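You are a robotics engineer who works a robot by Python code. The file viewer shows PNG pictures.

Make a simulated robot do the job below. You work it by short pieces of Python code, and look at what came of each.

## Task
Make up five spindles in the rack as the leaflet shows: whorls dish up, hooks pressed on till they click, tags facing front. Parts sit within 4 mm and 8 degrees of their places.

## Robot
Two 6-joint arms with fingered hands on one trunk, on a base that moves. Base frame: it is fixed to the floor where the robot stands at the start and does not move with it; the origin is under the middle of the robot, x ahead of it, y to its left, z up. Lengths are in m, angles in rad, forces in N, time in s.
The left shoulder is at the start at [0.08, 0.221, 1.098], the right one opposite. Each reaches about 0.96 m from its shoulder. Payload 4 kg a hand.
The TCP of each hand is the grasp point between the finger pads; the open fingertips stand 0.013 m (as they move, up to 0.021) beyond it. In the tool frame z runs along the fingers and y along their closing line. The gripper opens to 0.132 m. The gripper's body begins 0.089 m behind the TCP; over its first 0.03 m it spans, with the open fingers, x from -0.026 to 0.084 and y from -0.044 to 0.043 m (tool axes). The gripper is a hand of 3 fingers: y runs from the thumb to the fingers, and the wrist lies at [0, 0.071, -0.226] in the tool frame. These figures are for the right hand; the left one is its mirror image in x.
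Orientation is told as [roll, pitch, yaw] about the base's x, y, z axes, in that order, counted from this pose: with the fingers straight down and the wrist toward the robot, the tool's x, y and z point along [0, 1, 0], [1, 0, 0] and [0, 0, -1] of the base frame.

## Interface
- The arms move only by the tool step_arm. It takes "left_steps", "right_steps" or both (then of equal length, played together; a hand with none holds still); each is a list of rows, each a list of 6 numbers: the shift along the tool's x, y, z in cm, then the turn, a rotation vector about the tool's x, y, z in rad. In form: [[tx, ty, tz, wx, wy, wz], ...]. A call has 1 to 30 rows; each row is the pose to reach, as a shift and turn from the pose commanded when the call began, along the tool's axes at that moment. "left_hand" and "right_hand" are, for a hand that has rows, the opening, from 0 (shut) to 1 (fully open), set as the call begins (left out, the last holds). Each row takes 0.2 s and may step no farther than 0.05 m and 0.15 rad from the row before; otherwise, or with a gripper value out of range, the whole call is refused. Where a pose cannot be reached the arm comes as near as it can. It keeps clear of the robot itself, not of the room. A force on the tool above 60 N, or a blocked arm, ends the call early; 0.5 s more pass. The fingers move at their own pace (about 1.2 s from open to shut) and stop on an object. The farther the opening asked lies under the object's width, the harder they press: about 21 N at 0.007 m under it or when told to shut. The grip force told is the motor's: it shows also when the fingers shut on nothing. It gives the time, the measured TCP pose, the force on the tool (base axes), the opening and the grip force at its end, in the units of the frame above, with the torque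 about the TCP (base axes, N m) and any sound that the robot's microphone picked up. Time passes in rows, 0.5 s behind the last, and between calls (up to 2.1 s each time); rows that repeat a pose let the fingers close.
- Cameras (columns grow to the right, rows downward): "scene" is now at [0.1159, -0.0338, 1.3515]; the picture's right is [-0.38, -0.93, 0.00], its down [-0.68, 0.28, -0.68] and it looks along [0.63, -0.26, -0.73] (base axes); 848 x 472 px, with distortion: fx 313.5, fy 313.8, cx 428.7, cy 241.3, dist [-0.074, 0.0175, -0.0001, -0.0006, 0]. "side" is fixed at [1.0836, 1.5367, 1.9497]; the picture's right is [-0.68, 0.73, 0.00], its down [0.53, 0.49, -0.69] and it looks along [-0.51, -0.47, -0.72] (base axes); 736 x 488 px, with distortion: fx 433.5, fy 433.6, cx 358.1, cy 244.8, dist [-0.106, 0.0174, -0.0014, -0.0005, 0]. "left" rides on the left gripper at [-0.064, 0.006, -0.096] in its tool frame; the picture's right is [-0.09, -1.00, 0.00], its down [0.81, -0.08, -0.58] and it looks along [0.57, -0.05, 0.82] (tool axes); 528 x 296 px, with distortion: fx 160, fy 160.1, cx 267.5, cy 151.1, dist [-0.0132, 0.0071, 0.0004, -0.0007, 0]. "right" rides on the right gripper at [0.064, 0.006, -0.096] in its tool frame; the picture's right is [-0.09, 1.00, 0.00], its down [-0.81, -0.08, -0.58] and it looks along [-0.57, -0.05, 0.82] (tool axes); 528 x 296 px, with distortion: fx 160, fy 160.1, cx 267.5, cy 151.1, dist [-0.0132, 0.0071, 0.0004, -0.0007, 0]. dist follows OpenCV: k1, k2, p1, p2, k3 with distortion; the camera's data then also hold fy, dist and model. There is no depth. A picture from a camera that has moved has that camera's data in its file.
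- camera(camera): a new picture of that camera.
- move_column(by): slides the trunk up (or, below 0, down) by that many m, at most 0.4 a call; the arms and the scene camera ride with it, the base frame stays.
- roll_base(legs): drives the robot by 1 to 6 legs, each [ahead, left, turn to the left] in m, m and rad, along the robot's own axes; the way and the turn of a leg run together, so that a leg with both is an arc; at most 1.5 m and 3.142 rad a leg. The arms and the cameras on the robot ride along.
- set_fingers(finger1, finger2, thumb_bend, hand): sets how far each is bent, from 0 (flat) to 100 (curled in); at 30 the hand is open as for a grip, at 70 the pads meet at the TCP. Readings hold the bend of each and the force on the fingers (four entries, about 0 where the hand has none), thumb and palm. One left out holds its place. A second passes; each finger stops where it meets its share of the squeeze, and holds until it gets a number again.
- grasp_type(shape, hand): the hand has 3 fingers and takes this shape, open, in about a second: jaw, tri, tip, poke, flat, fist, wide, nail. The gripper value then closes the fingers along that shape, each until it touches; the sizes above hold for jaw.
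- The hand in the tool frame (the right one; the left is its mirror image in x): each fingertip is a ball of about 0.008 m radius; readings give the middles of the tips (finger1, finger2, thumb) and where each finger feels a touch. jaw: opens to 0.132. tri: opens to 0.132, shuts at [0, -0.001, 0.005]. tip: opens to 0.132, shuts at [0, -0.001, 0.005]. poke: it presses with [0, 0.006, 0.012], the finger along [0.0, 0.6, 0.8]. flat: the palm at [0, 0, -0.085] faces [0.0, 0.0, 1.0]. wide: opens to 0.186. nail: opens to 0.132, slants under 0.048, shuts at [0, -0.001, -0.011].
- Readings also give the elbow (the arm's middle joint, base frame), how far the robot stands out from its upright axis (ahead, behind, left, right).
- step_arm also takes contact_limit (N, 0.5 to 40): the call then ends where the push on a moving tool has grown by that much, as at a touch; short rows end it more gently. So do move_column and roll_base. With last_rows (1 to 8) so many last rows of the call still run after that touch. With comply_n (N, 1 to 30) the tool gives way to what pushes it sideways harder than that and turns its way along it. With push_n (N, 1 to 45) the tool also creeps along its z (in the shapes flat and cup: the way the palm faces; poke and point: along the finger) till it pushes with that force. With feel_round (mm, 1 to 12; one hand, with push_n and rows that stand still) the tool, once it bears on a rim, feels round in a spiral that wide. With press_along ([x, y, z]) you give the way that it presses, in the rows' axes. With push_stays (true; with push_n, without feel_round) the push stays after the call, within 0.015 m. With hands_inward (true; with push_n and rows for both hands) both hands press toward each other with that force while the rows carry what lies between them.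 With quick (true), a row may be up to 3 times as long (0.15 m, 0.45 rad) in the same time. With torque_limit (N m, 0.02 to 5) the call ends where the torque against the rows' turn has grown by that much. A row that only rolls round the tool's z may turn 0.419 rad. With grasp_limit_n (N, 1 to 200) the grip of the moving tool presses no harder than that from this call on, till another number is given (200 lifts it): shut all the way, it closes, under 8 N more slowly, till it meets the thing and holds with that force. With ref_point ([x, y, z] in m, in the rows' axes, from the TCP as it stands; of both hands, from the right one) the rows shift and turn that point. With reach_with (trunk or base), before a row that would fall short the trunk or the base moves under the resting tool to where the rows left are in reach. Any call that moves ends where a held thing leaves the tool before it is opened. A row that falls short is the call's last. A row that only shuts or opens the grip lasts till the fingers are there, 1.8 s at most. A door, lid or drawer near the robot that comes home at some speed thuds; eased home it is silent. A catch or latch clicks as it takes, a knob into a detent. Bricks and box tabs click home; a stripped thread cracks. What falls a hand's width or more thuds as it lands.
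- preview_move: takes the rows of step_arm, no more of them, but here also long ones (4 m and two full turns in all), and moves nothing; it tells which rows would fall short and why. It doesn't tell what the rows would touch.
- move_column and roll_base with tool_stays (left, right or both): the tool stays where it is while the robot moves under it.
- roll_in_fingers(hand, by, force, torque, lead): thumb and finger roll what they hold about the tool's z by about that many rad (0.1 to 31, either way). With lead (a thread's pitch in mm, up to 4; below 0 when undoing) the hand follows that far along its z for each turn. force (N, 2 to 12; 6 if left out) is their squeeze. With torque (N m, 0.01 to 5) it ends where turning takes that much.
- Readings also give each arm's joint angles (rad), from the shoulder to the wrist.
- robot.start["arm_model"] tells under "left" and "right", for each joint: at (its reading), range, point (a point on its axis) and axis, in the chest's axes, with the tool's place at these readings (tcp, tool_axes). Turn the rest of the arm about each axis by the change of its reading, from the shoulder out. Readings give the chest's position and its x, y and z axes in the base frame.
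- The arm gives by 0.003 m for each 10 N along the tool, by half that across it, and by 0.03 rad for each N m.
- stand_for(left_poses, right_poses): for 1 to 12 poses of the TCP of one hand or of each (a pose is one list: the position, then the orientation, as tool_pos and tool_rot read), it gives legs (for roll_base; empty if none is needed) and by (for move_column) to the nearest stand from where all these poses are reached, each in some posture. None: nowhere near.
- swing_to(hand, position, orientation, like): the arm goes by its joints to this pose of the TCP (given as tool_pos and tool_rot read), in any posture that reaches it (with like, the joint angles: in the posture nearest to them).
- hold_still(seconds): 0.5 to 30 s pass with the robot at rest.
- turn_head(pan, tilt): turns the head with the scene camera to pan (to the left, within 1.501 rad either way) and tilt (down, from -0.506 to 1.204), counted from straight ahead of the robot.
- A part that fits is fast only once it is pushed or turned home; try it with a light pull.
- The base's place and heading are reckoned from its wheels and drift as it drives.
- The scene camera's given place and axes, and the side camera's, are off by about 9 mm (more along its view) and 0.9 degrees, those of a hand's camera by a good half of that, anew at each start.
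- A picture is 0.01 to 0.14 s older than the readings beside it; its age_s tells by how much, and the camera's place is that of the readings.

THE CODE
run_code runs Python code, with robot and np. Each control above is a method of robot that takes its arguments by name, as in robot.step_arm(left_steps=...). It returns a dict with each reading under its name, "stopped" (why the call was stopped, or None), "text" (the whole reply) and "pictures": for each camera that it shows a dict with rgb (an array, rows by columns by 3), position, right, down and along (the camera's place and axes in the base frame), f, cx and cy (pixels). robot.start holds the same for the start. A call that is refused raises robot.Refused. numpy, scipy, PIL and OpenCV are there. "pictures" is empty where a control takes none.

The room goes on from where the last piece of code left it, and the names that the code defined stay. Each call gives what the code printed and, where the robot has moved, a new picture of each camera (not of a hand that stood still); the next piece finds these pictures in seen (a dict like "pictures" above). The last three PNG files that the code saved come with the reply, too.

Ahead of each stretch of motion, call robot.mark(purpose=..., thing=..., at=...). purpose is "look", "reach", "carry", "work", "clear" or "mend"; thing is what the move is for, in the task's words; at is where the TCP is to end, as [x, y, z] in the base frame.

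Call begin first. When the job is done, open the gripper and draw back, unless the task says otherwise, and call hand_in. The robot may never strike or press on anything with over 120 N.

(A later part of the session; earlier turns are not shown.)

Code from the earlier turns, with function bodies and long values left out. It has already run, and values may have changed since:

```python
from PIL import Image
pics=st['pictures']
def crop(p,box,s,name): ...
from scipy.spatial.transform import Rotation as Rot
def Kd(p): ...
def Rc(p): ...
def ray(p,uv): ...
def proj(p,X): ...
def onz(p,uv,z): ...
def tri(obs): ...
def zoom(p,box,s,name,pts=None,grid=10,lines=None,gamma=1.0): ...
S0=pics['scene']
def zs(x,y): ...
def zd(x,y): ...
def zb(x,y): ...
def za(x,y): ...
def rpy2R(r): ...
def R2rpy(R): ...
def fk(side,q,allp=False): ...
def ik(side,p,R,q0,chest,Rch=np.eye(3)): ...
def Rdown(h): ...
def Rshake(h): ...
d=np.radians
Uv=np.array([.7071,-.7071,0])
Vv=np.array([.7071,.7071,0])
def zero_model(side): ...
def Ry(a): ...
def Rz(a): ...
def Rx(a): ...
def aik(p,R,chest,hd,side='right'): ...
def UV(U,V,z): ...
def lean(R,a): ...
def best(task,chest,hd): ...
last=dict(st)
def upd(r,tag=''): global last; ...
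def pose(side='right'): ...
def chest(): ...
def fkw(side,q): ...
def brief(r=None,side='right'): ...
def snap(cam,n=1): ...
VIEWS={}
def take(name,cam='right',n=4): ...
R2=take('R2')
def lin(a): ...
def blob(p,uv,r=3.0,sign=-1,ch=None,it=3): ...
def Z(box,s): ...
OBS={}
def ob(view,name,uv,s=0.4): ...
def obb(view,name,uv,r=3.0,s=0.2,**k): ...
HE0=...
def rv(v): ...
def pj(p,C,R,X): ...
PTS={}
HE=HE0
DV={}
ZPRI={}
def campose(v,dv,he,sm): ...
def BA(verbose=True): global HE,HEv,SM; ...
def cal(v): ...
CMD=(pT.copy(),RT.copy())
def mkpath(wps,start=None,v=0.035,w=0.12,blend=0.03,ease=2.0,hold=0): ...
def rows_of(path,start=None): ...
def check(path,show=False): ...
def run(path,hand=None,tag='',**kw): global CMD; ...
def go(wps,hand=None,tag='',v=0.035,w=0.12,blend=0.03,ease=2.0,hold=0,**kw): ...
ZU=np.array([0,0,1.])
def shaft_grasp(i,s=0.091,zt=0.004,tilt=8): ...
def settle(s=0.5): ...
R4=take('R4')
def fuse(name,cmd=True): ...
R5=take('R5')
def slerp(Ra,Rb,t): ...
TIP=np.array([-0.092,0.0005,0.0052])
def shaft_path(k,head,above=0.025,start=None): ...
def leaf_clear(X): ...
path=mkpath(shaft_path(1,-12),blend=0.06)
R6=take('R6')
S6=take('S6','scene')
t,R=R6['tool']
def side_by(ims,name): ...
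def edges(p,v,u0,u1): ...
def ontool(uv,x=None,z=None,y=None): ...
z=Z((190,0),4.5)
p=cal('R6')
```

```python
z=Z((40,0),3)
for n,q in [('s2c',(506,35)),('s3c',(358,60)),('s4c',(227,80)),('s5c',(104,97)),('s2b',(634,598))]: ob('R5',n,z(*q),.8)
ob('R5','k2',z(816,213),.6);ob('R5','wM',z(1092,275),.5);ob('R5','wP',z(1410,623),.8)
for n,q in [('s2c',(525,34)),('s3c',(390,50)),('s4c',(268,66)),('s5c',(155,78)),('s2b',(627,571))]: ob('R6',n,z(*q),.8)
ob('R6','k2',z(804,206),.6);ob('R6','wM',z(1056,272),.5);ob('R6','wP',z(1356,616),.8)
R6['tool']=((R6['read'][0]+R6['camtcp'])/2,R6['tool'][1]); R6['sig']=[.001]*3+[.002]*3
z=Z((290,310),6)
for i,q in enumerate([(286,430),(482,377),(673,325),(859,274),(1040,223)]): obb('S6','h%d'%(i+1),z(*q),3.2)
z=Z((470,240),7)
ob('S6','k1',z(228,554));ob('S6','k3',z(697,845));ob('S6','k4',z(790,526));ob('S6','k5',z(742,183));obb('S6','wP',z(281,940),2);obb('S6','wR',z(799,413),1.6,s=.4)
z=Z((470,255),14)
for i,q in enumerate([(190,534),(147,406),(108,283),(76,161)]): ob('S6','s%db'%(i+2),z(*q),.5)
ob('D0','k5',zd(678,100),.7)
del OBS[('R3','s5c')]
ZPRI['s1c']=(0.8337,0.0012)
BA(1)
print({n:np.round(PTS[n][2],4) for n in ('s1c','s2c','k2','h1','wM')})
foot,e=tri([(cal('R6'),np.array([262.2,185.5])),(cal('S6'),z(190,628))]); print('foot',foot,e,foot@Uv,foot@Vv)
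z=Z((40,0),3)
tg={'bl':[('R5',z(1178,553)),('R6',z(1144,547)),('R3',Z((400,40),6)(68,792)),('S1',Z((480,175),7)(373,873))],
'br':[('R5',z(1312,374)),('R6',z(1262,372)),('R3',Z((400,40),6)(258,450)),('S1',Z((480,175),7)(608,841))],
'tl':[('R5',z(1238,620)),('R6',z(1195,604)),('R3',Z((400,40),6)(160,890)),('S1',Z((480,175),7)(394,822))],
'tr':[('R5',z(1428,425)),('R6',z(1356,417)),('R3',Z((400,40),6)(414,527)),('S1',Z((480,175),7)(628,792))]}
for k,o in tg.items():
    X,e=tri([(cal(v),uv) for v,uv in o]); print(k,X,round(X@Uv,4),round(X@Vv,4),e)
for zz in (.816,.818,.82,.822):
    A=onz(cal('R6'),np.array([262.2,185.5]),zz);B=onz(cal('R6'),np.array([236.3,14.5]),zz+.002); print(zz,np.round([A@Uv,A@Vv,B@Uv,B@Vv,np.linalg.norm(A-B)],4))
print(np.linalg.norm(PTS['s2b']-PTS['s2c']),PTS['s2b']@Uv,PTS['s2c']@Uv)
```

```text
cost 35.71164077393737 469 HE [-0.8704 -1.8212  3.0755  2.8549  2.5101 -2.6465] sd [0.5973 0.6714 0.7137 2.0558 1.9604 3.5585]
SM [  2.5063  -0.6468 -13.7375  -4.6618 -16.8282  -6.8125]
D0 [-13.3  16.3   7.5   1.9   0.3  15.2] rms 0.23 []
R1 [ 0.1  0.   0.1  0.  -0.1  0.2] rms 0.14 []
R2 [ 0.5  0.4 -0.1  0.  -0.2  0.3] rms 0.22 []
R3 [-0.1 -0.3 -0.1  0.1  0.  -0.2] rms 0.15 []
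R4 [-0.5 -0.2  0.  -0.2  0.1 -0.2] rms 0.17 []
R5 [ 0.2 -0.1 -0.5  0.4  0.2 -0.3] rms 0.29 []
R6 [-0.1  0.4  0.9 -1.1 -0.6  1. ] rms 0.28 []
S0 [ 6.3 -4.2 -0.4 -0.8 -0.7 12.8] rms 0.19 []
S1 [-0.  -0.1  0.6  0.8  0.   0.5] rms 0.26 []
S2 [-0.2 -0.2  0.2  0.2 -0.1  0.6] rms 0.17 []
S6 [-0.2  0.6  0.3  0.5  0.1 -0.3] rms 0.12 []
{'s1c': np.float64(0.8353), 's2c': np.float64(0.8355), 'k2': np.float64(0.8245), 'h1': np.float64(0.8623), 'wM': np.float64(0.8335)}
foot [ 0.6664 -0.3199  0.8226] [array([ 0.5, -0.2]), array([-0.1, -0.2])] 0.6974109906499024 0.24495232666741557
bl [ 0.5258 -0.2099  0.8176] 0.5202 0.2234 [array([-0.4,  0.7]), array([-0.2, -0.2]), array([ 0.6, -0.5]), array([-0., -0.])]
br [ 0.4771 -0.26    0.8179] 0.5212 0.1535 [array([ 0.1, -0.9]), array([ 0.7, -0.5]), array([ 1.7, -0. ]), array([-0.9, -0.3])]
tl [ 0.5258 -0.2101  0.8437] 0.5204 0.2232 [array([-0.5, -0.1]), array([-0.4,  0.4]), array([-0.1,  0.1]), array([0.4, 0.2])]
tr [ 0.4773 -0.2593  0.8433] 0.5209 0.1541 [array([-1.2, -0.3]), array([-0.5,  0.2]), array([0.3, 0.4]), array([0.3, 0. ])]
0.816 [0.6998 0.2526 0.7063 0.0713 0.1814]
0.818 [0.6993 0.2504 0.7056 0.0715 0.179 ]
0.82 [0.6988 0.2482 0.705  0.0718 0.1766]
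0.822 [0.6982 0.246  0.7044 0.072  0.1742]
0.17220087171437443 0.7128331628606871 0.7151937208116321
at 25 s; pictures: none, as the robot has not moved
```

```python
ZSH=0.8334
def shaft_grasp(i,s=0.091,zt=0.0044,tilt=0):
    b,t=PTS['s%db'%i],PTS['s%dt'%i]; ax=np.mean([PTS['s%dt'%k]-PTS['s%db'%k] for k in range(1,6)],0); ax[2]=0; ax/=np.linalg.norm(ax)
    mid=(b+t)/2; g=mid+ax*(s-np.linalg.norm(t-b)/2); g[2]=ZSH
    R=np.stack([ax,np.cross(-ZU,ax),-ZU],1)@Rx(d(tilt))
    return g-R[:,2]*zt,R
g,R=shaft_grasp(2,tilt=-4); print(g)
robot.mark(purpose='reach',thing='second shaft (the first slipped onto the mat)',at=g.tolist())
go([(g-R[:,2]*0.025,R),(g,R)],hand=0.135,tag='down s2',v=0.014,w=0.06,blend=0.01)
print(last['right_fingertips'],last['right_finger forces'])
R7=take('R7');fuse('R7'); p=cal('R7')
zoom(R7,(190,0,340,230),5,'a.png',lines=[proj(p,np.linspace(PTS['s%db'%i],PTS['s%dt'%i],40)) for i in (2,3)],pts=pj(R2,HE[0],HE[1],np.array(last['right_fingertips'])),gamma=.6)
```

```text
[ 0.6127 -0.3981  0.8378]
[down s2] t 27.6 stop None | pos [ 0.6138 -0.3993  0.8404] err mm [ 1.1 -1.2  2.6] mrad [-4. -3. -3.] F [0.5, 0.2, 0.4] T [-0.01, 0.0, 0.01] gap 0.0181 grip 0.0
    ["right joints allow a turn about the tool's z of: [0.0, -1.745]"]
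[[0.0115, 0.0169, 0.0054], [-0.012, 0.0177, 0.0051], [-0.0004, -0.0183, 0.0047]] [0.0, 0.1, 0.0, 0.0, 0.0, 0.0]
at 28 s; pictures: scene, right, side, a.png
```

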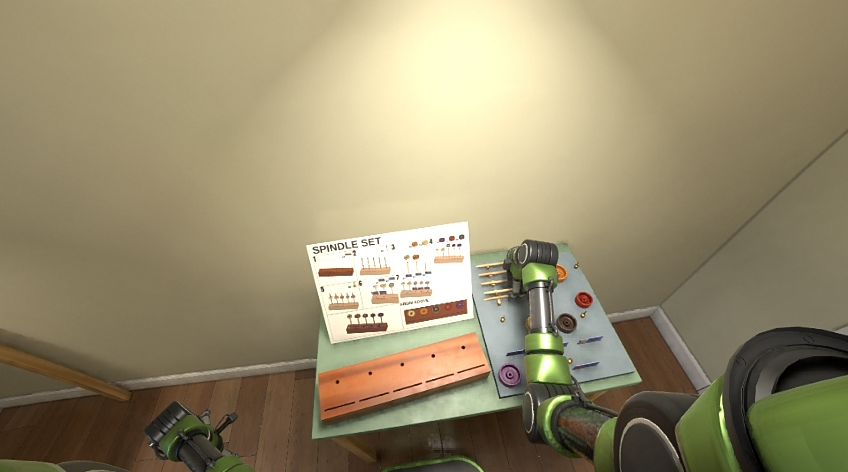

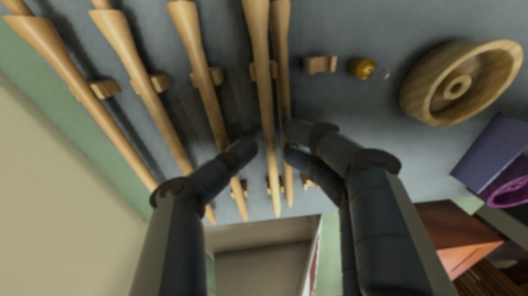

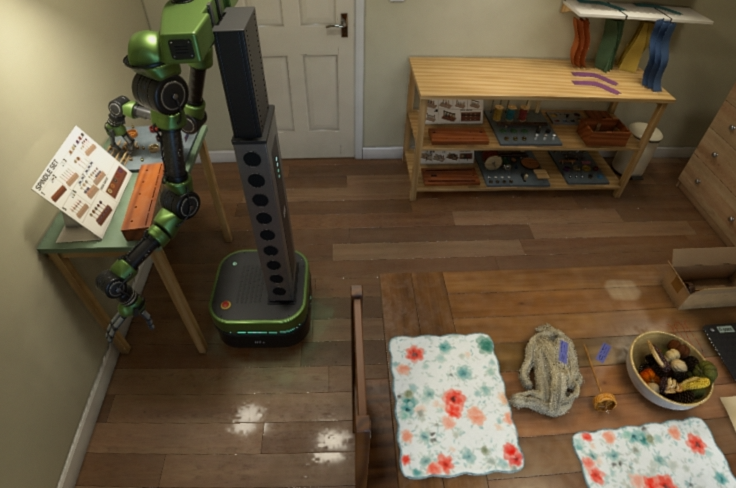

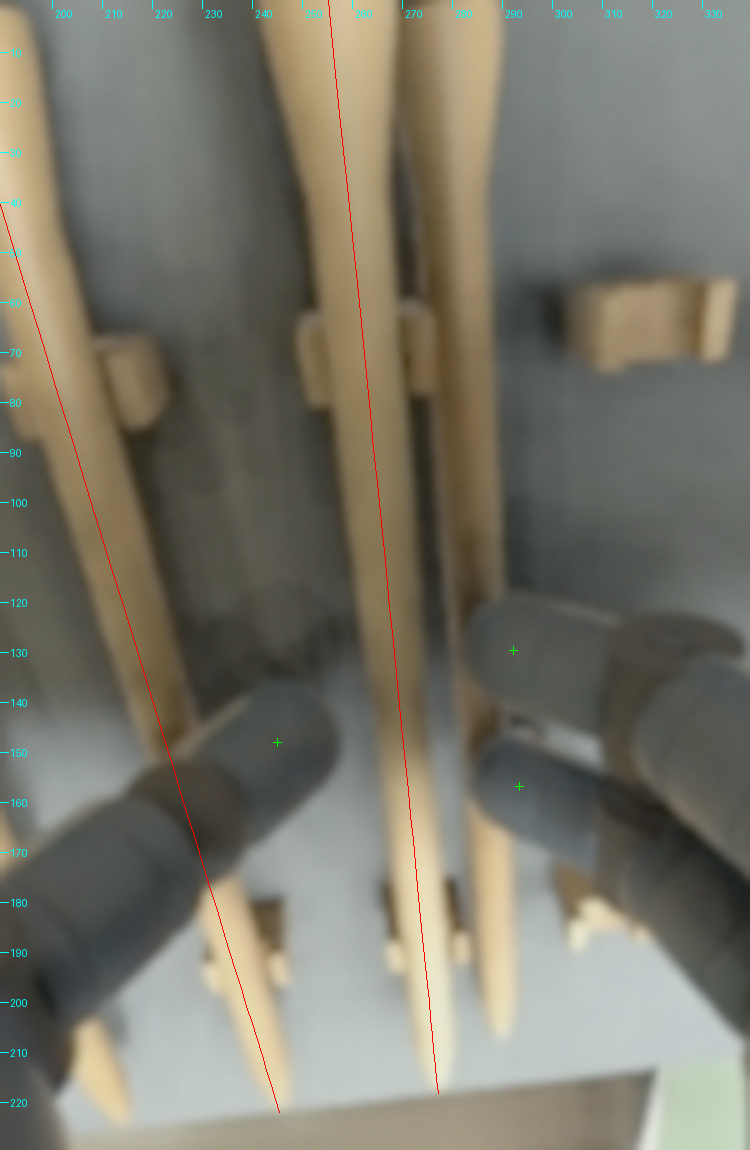

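```python
p=cal('R7'); zoom(R7,(0,0,528,240),2.8,'a.png',gamma=.7,pts=proj(p,np.array([PTS[n] for n in PTS])),grid=20)
print(R7['read'][0]-CMD[0],R7['camtcp']-CMD[0])
```

```text
[ 0.0011 -0.0012  0.0026] [0.0015 0.0011 0.0019]
at 28 s; pictures: a.png
```

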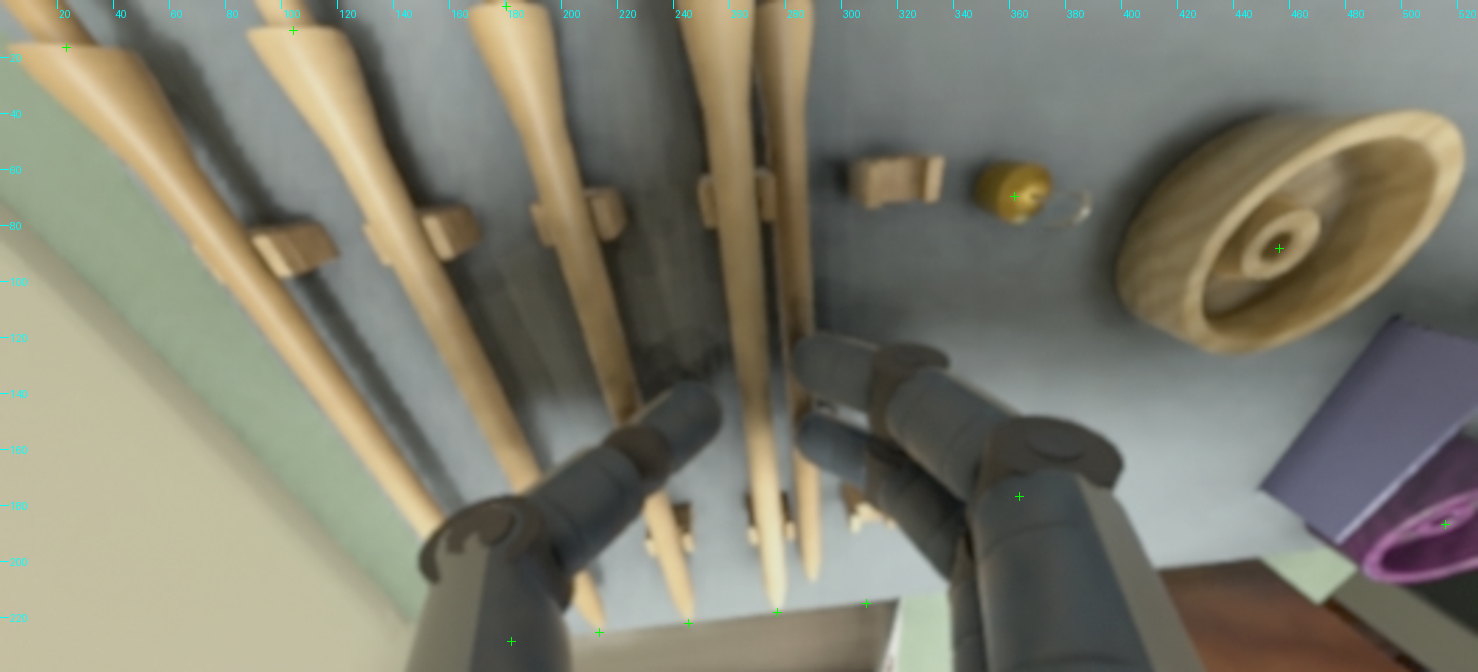

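```python
z=Z((0,0),2.8)
for n,q in [('s3c',(508,4)),('s4c',(297,30)),('s5c',(68,46)),('s2b',(777,611)),('s3b',(690,621)),('s4b',(602,630))]: ob('R7',n,z(*q),.8)
ob('R7','k2',z(1014,192),.7);ob('R7','wM',z(1281,243),.6);ob('R7','wP',z(1443,520),1.)
R7['tool']=((R7['read'][0]+R7['camtcp'])/2,Rot.from_matrix([R7['read'][1],Rc(R7)@HE0[1].T]).mean().as_matrix()); R7['sig']=[.001]*3+[.0015]*3
BA(1)
def truetool(v): t,R=VIEWS[v]['tool']; return t+DV[v][:3], rv(DV[v][3:])@R
for v,i in (('R4',1),('R7',2)):
    t,R=truetool(v); print(v,t,R.T@(PTS['s%db'%i]-t),R.T@(PTS['s%dc'%i]-t))
t,R=truetool('R7'); print(t-CMD[0],Rot.from_matrix(R@CMD[1].T).as_rotvec())
```

```text
cost 38.31985299132361 493 HE [-0.8709 -1.8308  3.1355  2.9891  2.2532 -3.0485] sd [0.5957 0.664  0.7128 2.005  1.9127 3.4372]
SM [  2.4257  -0.5184 -13.966   -4.5758 -16.9753  -7.2906]
D0 [-13.8  16.8   7.3   1.8   0.5  15.6] rms 0.23 []
R1 [ 0.1  0.   0.1 -0.1 -0.2  0.3] rms 0.14 []
R2 [ 0.4  0.4 -0.1 -0.1 -0.2  0.4] rms 0.23 []
R3 [-0.1 -0.3 -0.1 -0.  -0.  -0.2] rms 0.15 []
R4 [-0.5 -0.2  0.1 -0.3  0.1 -0.1] rms 0.2 []
R5 [ 0.2 -0.1 -0.5  0.2  0.1 -0.3] rms 0.25 []
R6 [-0.1  0.4  1.  -1.4 -0.7  1. ] rms 0.31 []
R7 [-0.2  0.3 -0.6  0.9  0.3 -0.5] rms 0.35 []
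S0 [ 6.2 -4.5 -0.4 -0.7 -0.8 12.9] rms 0.19 []
S1 [-0.1 -0.1  0.6  0.8  0.   0.5] rms 0.26 []
S2 [-0.2 -0.1  0.2  0.2 -0.   0.6] rms 0.17 []
S6 [-0.2  0.6  0.3  0.5  0.1 -0.2] rms 0.12 []
R4 [ 0.5871 -0.3744  0.8412] [-0.0925  0.0005  0.0057] [ 0.0805 -0.0003  0.0061]
R7 [ 0.6138 -0.3979  0.8395] [-0.0903  0.001   0.004 ] [0.082  0.0009 0.0041]
[0.0011 0.0002 0.0017] [-0.0035 -0.002  -0.0048]
at 28 s; pictures: none, as the robot has not moved
```

```python
CMD=truetool('R7')
g,R=shaft_grasp(2,tilt=-4); print(g-CMD[0])
go([(g,R)],tag='down',v=0.01,ease=1)
go([(g,R)],hand=0,tag='grip s2',ease=0.1,grasp_limit_n=10)
def tch():
    T=last.get('right_touch'); print('touch',T,'tips',last['right_fingertips'],'ff',last['right_finger forces'],'gap',last['right_finger_gap'],'grip',last['right_grip_force'])
tch(); settle(); tch()
R8=take('R8');fuse('R8')
side_by([zoom(p,(235,110,305,228),7,None,gamma=.45) for p in (R4,R8)],'a.png')
```

```text
[-0.0009 -0.0001 -0.0017]
[down] t 28.2 stop None | pos [ 0.6119 -0.3987  0.8374] err mm [-1.  -0.7 -0.4] mrad [-2. -2.  3.] F [0.4, 0.3, 0.9] T [0.0, 0.01, -0.01] gap 0.0181 grip 0.0
    ["right joints allow a turn about the tool's z of: [0.0, -1.745]"]
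[grip s2] t 33.4 stop None | pos [ 0.6116 -0.3994  0.8387] err mm [-1.3 -1.4  0.9] mrad [-1.  2.  3.] F [-1.4, 1.9, 4.0] T [0.07, 0.11, -0.04] gap 0.0091 grip 9.8
    ["right joints allow a turn about the tool's z of: [0.0, -1.745]"]
touch [[0.013, 0.0129, 0.0139], [-0.007, 0.0133, 0.0152], [0.0, -0.0043, 0.0033]] tips [[0.012, 0.0137, 0.0061], [-0.0121, 0.0139, 0.0054], [0.0003, -0.0112, 0.0042]] ff [5.3, 5.4, 0.1, 0.0, 8.6, 0.1] gap 0.0091 grip 9.8
  still: pos [ 0.6116 -0.3994  0.8387] vs cmd mm [-1.3 -1.4  0.9] mrad [-1.  2.  3.] F [-2.4, 0.9, 3.2] gap 0.0091 grip 10.3 tips [[0.012, 0.0137, 0.0061], [-0.0121, 0.0139, 0.0054], [0.0003, -0.0112, 0.0042]] ff [5.4, 5.4, 0.1, 0.1, 8.6, 0.1]
touch [[0.0125, 0.0135, 0.0131], [-0.0067, 0.0131, 0.0143], [-0.0003, -0.0034, 0.0044]] tips [[0.012, 0.0137, 0.0061], [-0.0121, 0.0139, 0.0054], [0.0003, -0.0112, 0.0042]] ff [5.4, 5.4, 0.1, 0.1, 8.6, 0.1] gap 0.0091 grip 10.3
at 36 s; pictures: scene, right, side, a.png
```

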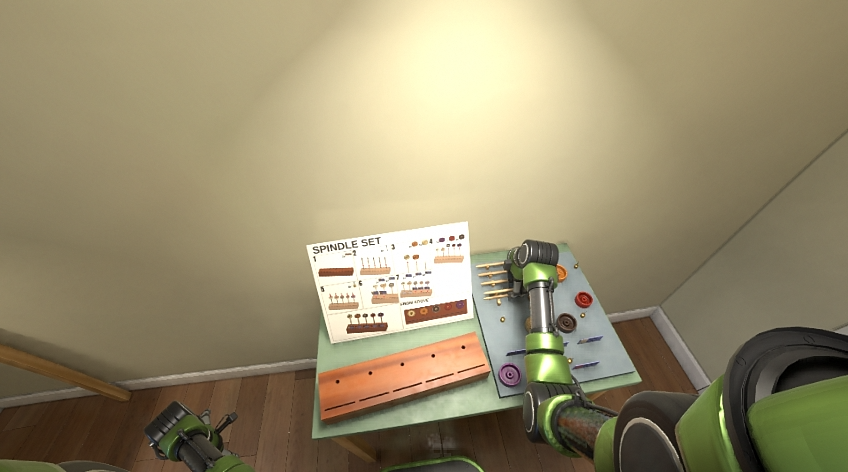

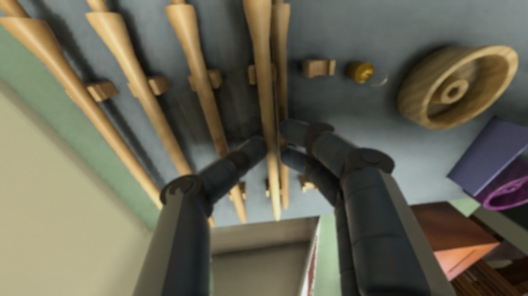

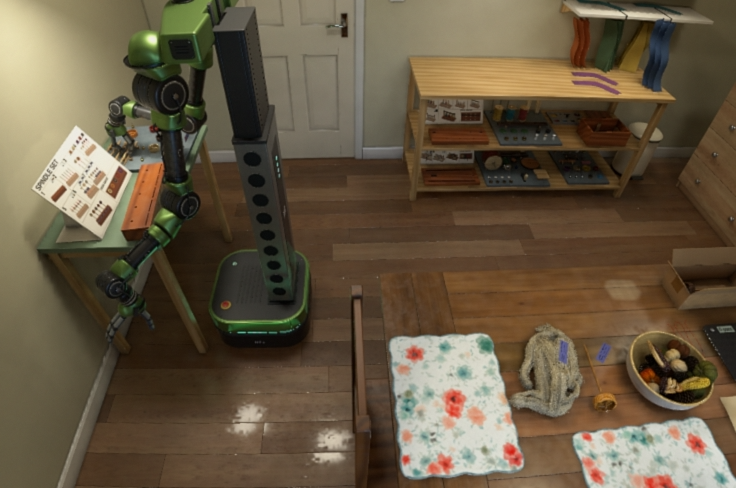

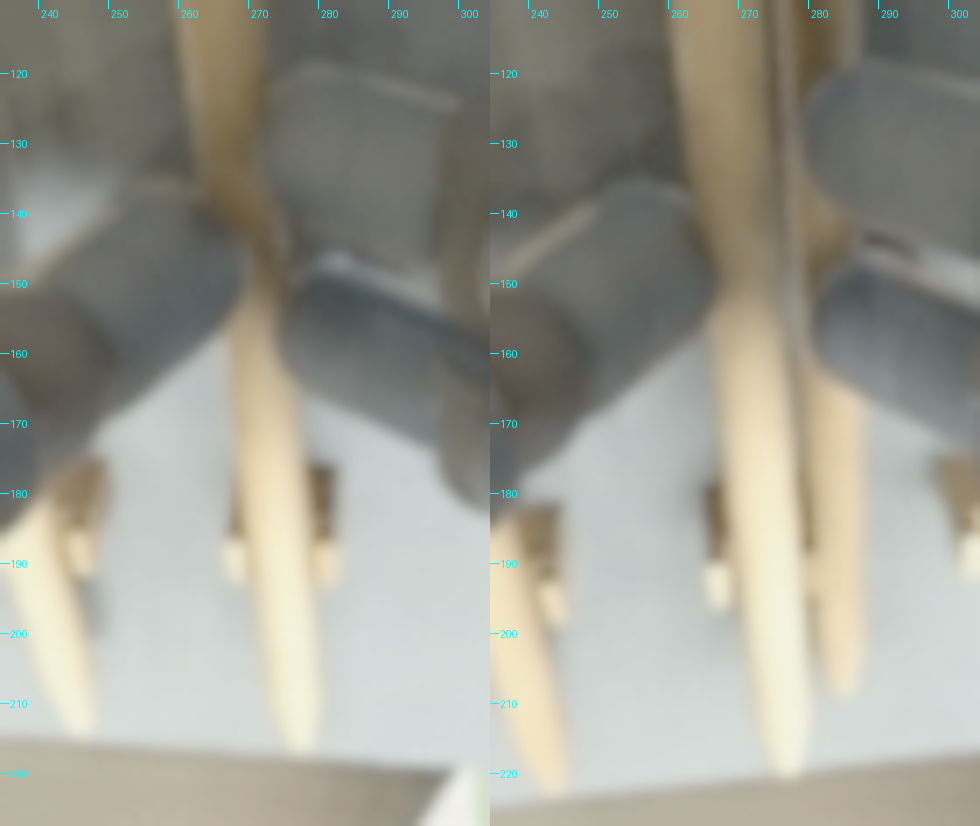

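```python
g,R=shaft_grasp(2,tilt=-13)
robot.mark(purpose='mend',thing='grip on the second shaft, fingers off the fallen one',at=g.tolist())
go([(g,R)],tag='tilt',w=0.05,ease=1,hold=3)
tch(); settle(); tch()
R9=take('R9');fuse('R9')
side_by([zoom(p,(235,110,305,228),7,None,gamma=.45) for p in (R4,R8,R9)],'a.png')
```

```text
[tilt] t 38.5 stop None | pos [ 0.6117 -0.3998  0.8388] err mm [-1.7 -1.3  1.1] mrad [-1. -5. -1.] F [0.6, -0.5, 3.4] T [-0.02, 0.07, -0.02] gap 0.0087 grip 10.4
    ["right joints allow a turn about the tool's z of: [0.0, -1.745]"]
touch [[0.0149, 0.0066, 0.0089], [-0.0121, 0.0051, 0.0027], [0.0, -0.0022, 0.0035]] tips [[0.0119, 0.0114, 0.0053], [-0.0118, 0.0111, 0.0043], [0.0003, -0.0104, 0.0022]] ff [6.8, 3.3, 0.1, 0.1, 7.4, 0.0] gap 0.0087 grip 10.4
  still: pos [ 0.6117 -0.3998  0.8388] vs cmd mm [-1.7 -1.3  1.1] mrad [-1. -5. -1.] F [0.0, -0.1, 4.3] gap 0.0087 grip 10.3 tips [[0.0119, 0.0114, 0.0053], [-0.0118, 0.0111, 0.0043], [0.0003, -0.0104, 0.0022]] ff [6.7, 3.4, 0.1, 0.0, 7.5, 0.0]
touch [[0.0136, 0.0072, 0.0093], [-0.0119, 0.005, 0.003], [-0.0003, -0.0031, 0.0028]] tips [[0.0119, 0.0114, 0.0053], [-0.0118, 0.0111, 0.0043], [0.0003, -0.0104, 0.0022]] ff [6.7, 3.4, 0.1, 0.0, 7.5, 0.0] gap 0.0087 grip 10.3
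at 39 s; pictures: scene, right, side, a.png
```

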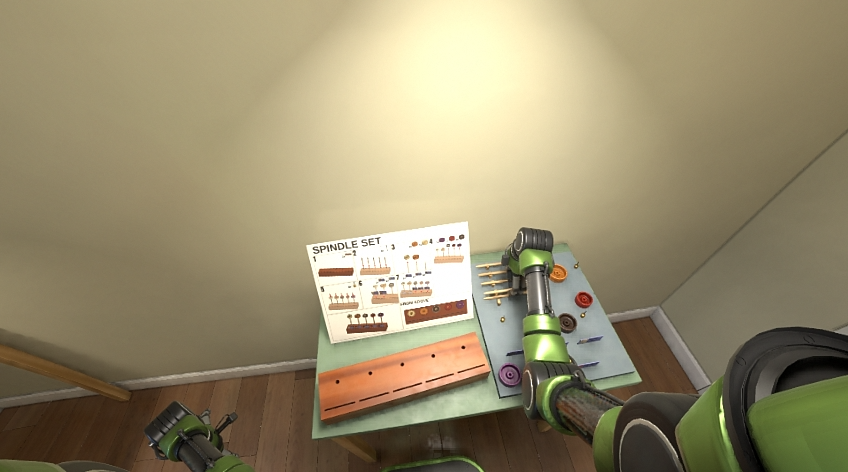

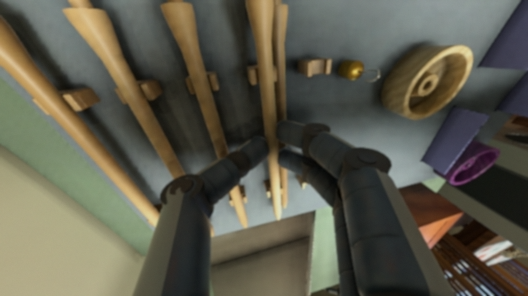

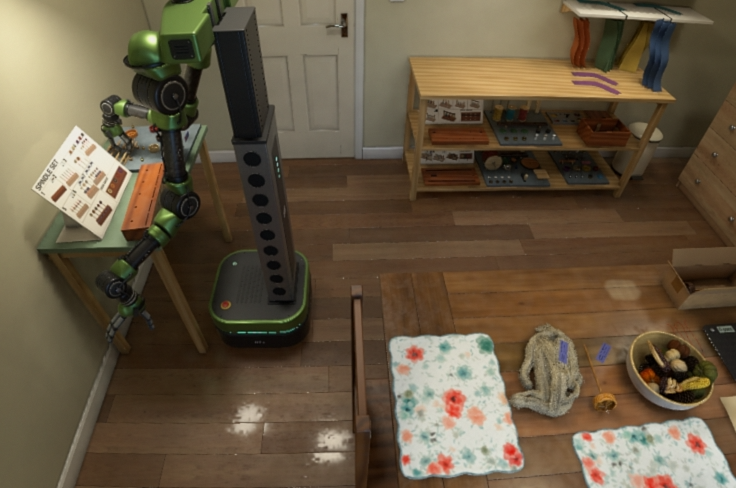

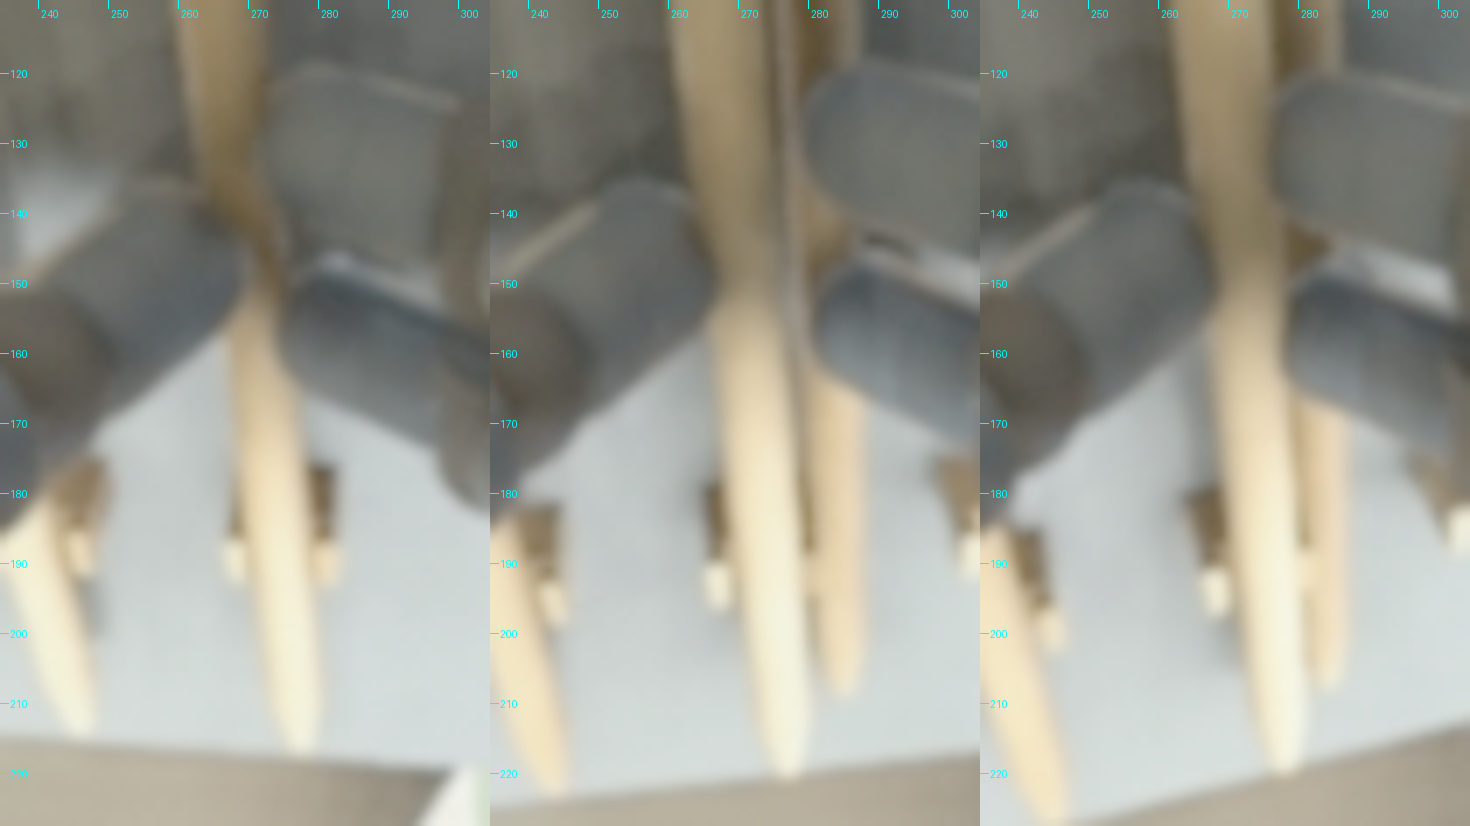

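```python
robot.mark(purpose='carry',thing='shaft to the left hole of the rack',at=(PTS['h1']+[0,0,0.05]).tolist())
g,R=CMD
go([(g+[0,0,.006],R)],tag='lift',v=0.004,ease=1)
tch(); A=snap('right',2); settle(1.5); tch()
R10=take('R10');fuse('R10')
side_by([zoom(p,(235,110,305,228),7,None,gamma=.45) for p in (R9,A,R10)],'a.png')
```

```text
[lift] t 40.0 stop None | pos [ 0.6125 -0.3987  0.8424] err mm [-0.9 -0.2 -1.3] mrad [ 1. -4. -2.] F [0.5, -0.2, -0.2] T [0.0, 0.0, 0.0] gap 0.0087 grip 10.0
    ["right joints allow a turn about the tool's z of: [0.0, -1.745]"]
touch [[0.0123, 0.0052, 0.0036], [-0.0113, 0.0046, 0.0043], [-0.0003, -0.003, 0.0047]] tips [[0.0119, 0.0114, 0.0053], [-0.0118, 0.0111, 0.0043], [0.0003, -0.0104, 0.0022]] ff [3.3, 3.4, 0.0, 0.0, 6.7, 0.0] gap 0.0087 grip 10.0
  still: pos [ 0.6127 -0.3991  0.8424] vs cmd mm [-0.7 -0.6 -1.3] mrad [ 0. -6. -2.] F [0.3, 0.0, 0.4] gap 0.0086 grip 10.7 tips [[0.0119, 0.0114, 0.0053], [-0.0119, 0.0116, 0.0049], [-0.0004, -0.0088, 0.0016]] ff [3.7, 3.9, 0.0, 0.0, 7.6, 0.1]
touch [[0.0124, 0.0052, 0.0035], [-0.011, 0.005, 0.003], [0.0003, -0.0023, 0.004]] tips [[0.0119, 0.0114, 0.0053], [-0.0119, 0.0116, 0.0049], [-0.0004, -0.0088, 0.0016]] ff [3.7, 3.9, 0.0, 0.0, 7.6, 0.1] gap 0.0086 grip 10.7
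at 41 s; pictures: scene, right, side, a.png
```

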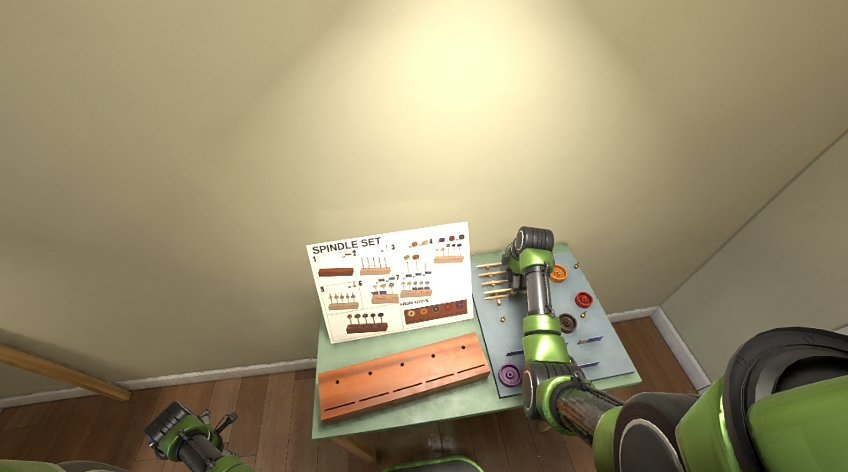

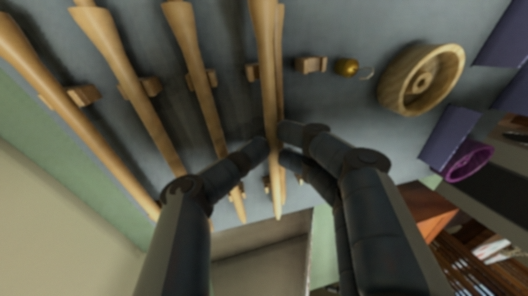

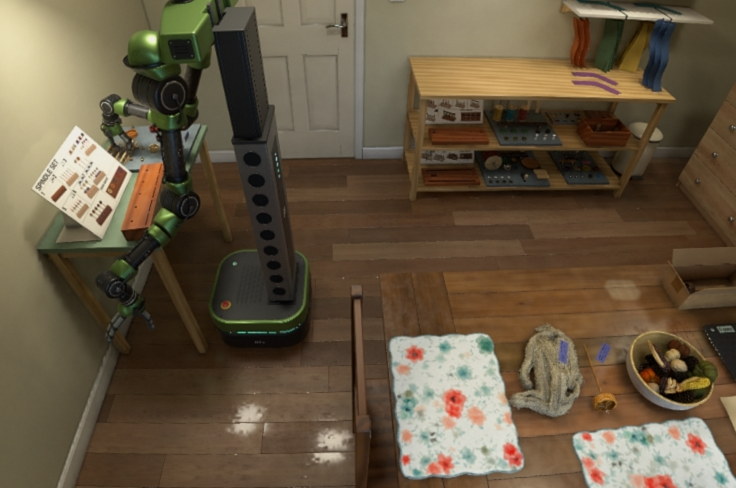

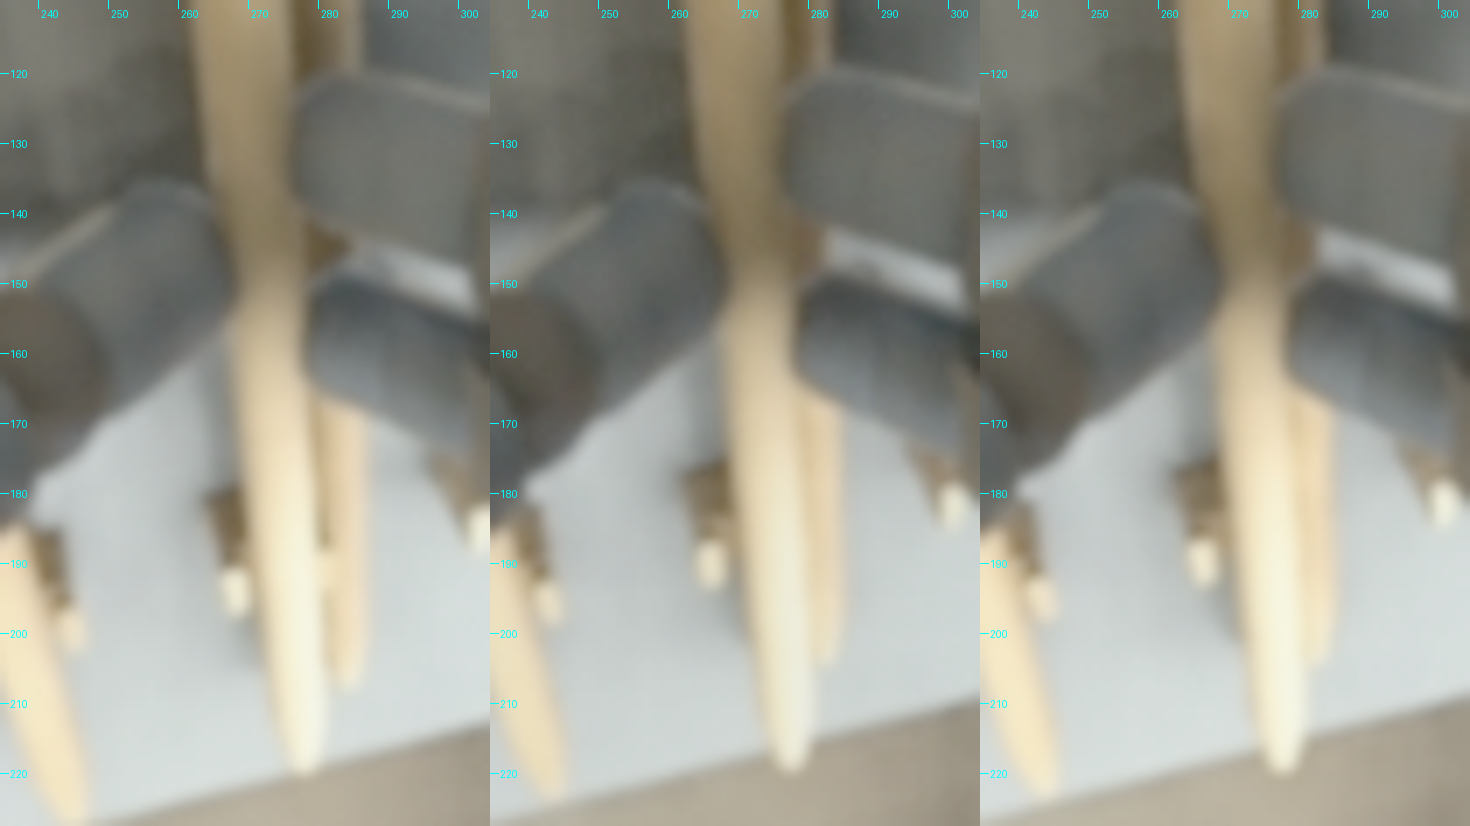

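```python
TIP=ontool((277.7,220.0),x=-0.0908); print(TIP)
def shaft_path(k,head,above=0.025,start=None):
    p0,Ra=start or CMD
    Rb=Rshake(d(head)); pb=PTS['h%d'%k]+[0,0,above]-Rb@TIP
    w0=p0.copy(); w0[2]=0.865
    w1=p0.copy(); w1[2]=0.905; w1-=Uv*(p0@Uv-0.655)*0.6
    fr=[0,.52,.58,.62,.68,.75][k]
    mid=UV(0.595,[0,.29,.28,.27,.25,.23][k],0.99)
    return [(w0,Ra),(w1,slerp(Ra,Rb,0.10)),(mid,slerp(Ra,Rb,fr)),(pb+[0,0,.015],Rb),(pb,Rb)]
path=mkpath(shaft_path(1,-12),blend=0.06,w=0.13); print(len(path),check(path))
def leaf_clear(X):
    U,V,z=X@Uv,X@Vv,X[2]
    if z>1.08: return 9
    a=(0.64+(z-0.80)*0.56-U)*0.87; b=0.272-V
    return np.hypot(max(a,0),b) if b>0 else a
def pclear(path): return min(min(leaf_clear(p+R@(TIP+[s,0,0])) for s in (0,.1,.197)) for p,R in path), min(leaf_clear(p+R@np.array([0,-.06,-.04])) for p,R in path)
print(pclear(path)); assert pclear(path)[0]>0.02
run(path,tag='carry s2'); tch()
R11=take('R11');fuse('R11'); S11=take('S11','scene')
p=cal('R11'); t,R=R11['tool']
zoom(R11,(100,0,480,296),3.6,'a.png',gamma=.8,pts=proj(p,np.array([PTS[n] for n in PTS if n[0] in 'hr']+[t+R@TIP])),grid=20)
p=cal('S11')
zoom(S11,(290,310,510,440),6,'b.png',pts=proj(p,np.array([PTS[n] for n in PTS if n[0] in 'hr']+[t+R@TIP,t+R@(TIP+[.197,0,0])])))
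zoom(S11,(470,240,650,410),7,'c.png')
```

```text
[-0.0908  0.0012  0.0013]
25 0.09263539374903029
(np.float64(0.029336818656228697), np.float64(0.05932714713326412))
[carry s2] t 46.9 stop None | pos [0.8162 0.121  0.9786] err mm [-2.5 -1.1  0.6] mrad [2. 0. 4.] F [0.9, 1.0, 0.5] T [-0.02, 0.0, 0.01] gap 0.0087 grip 10.1
    ["right joints allow a turn about the tool's z of: [0.0, 0.0]"]
touch [[0.011, 0.0049, 0.0043], [-0.0112, 0.0047, 0.0041], [-0.0007, -0.002, 0.0033]] tips [[0.0119, 0.0114, 0.0053], [-0.0119, 0.0116, 0.0049], [-0.0004, -0.0088, 0.0016]] ff [3.7, 3.9, 0.0, 0.0, 7.6, 0.1] gap 0.0087 grip 10.1
at 47 s; pictures: scene, right, side, a.png, b.png, c.png
```

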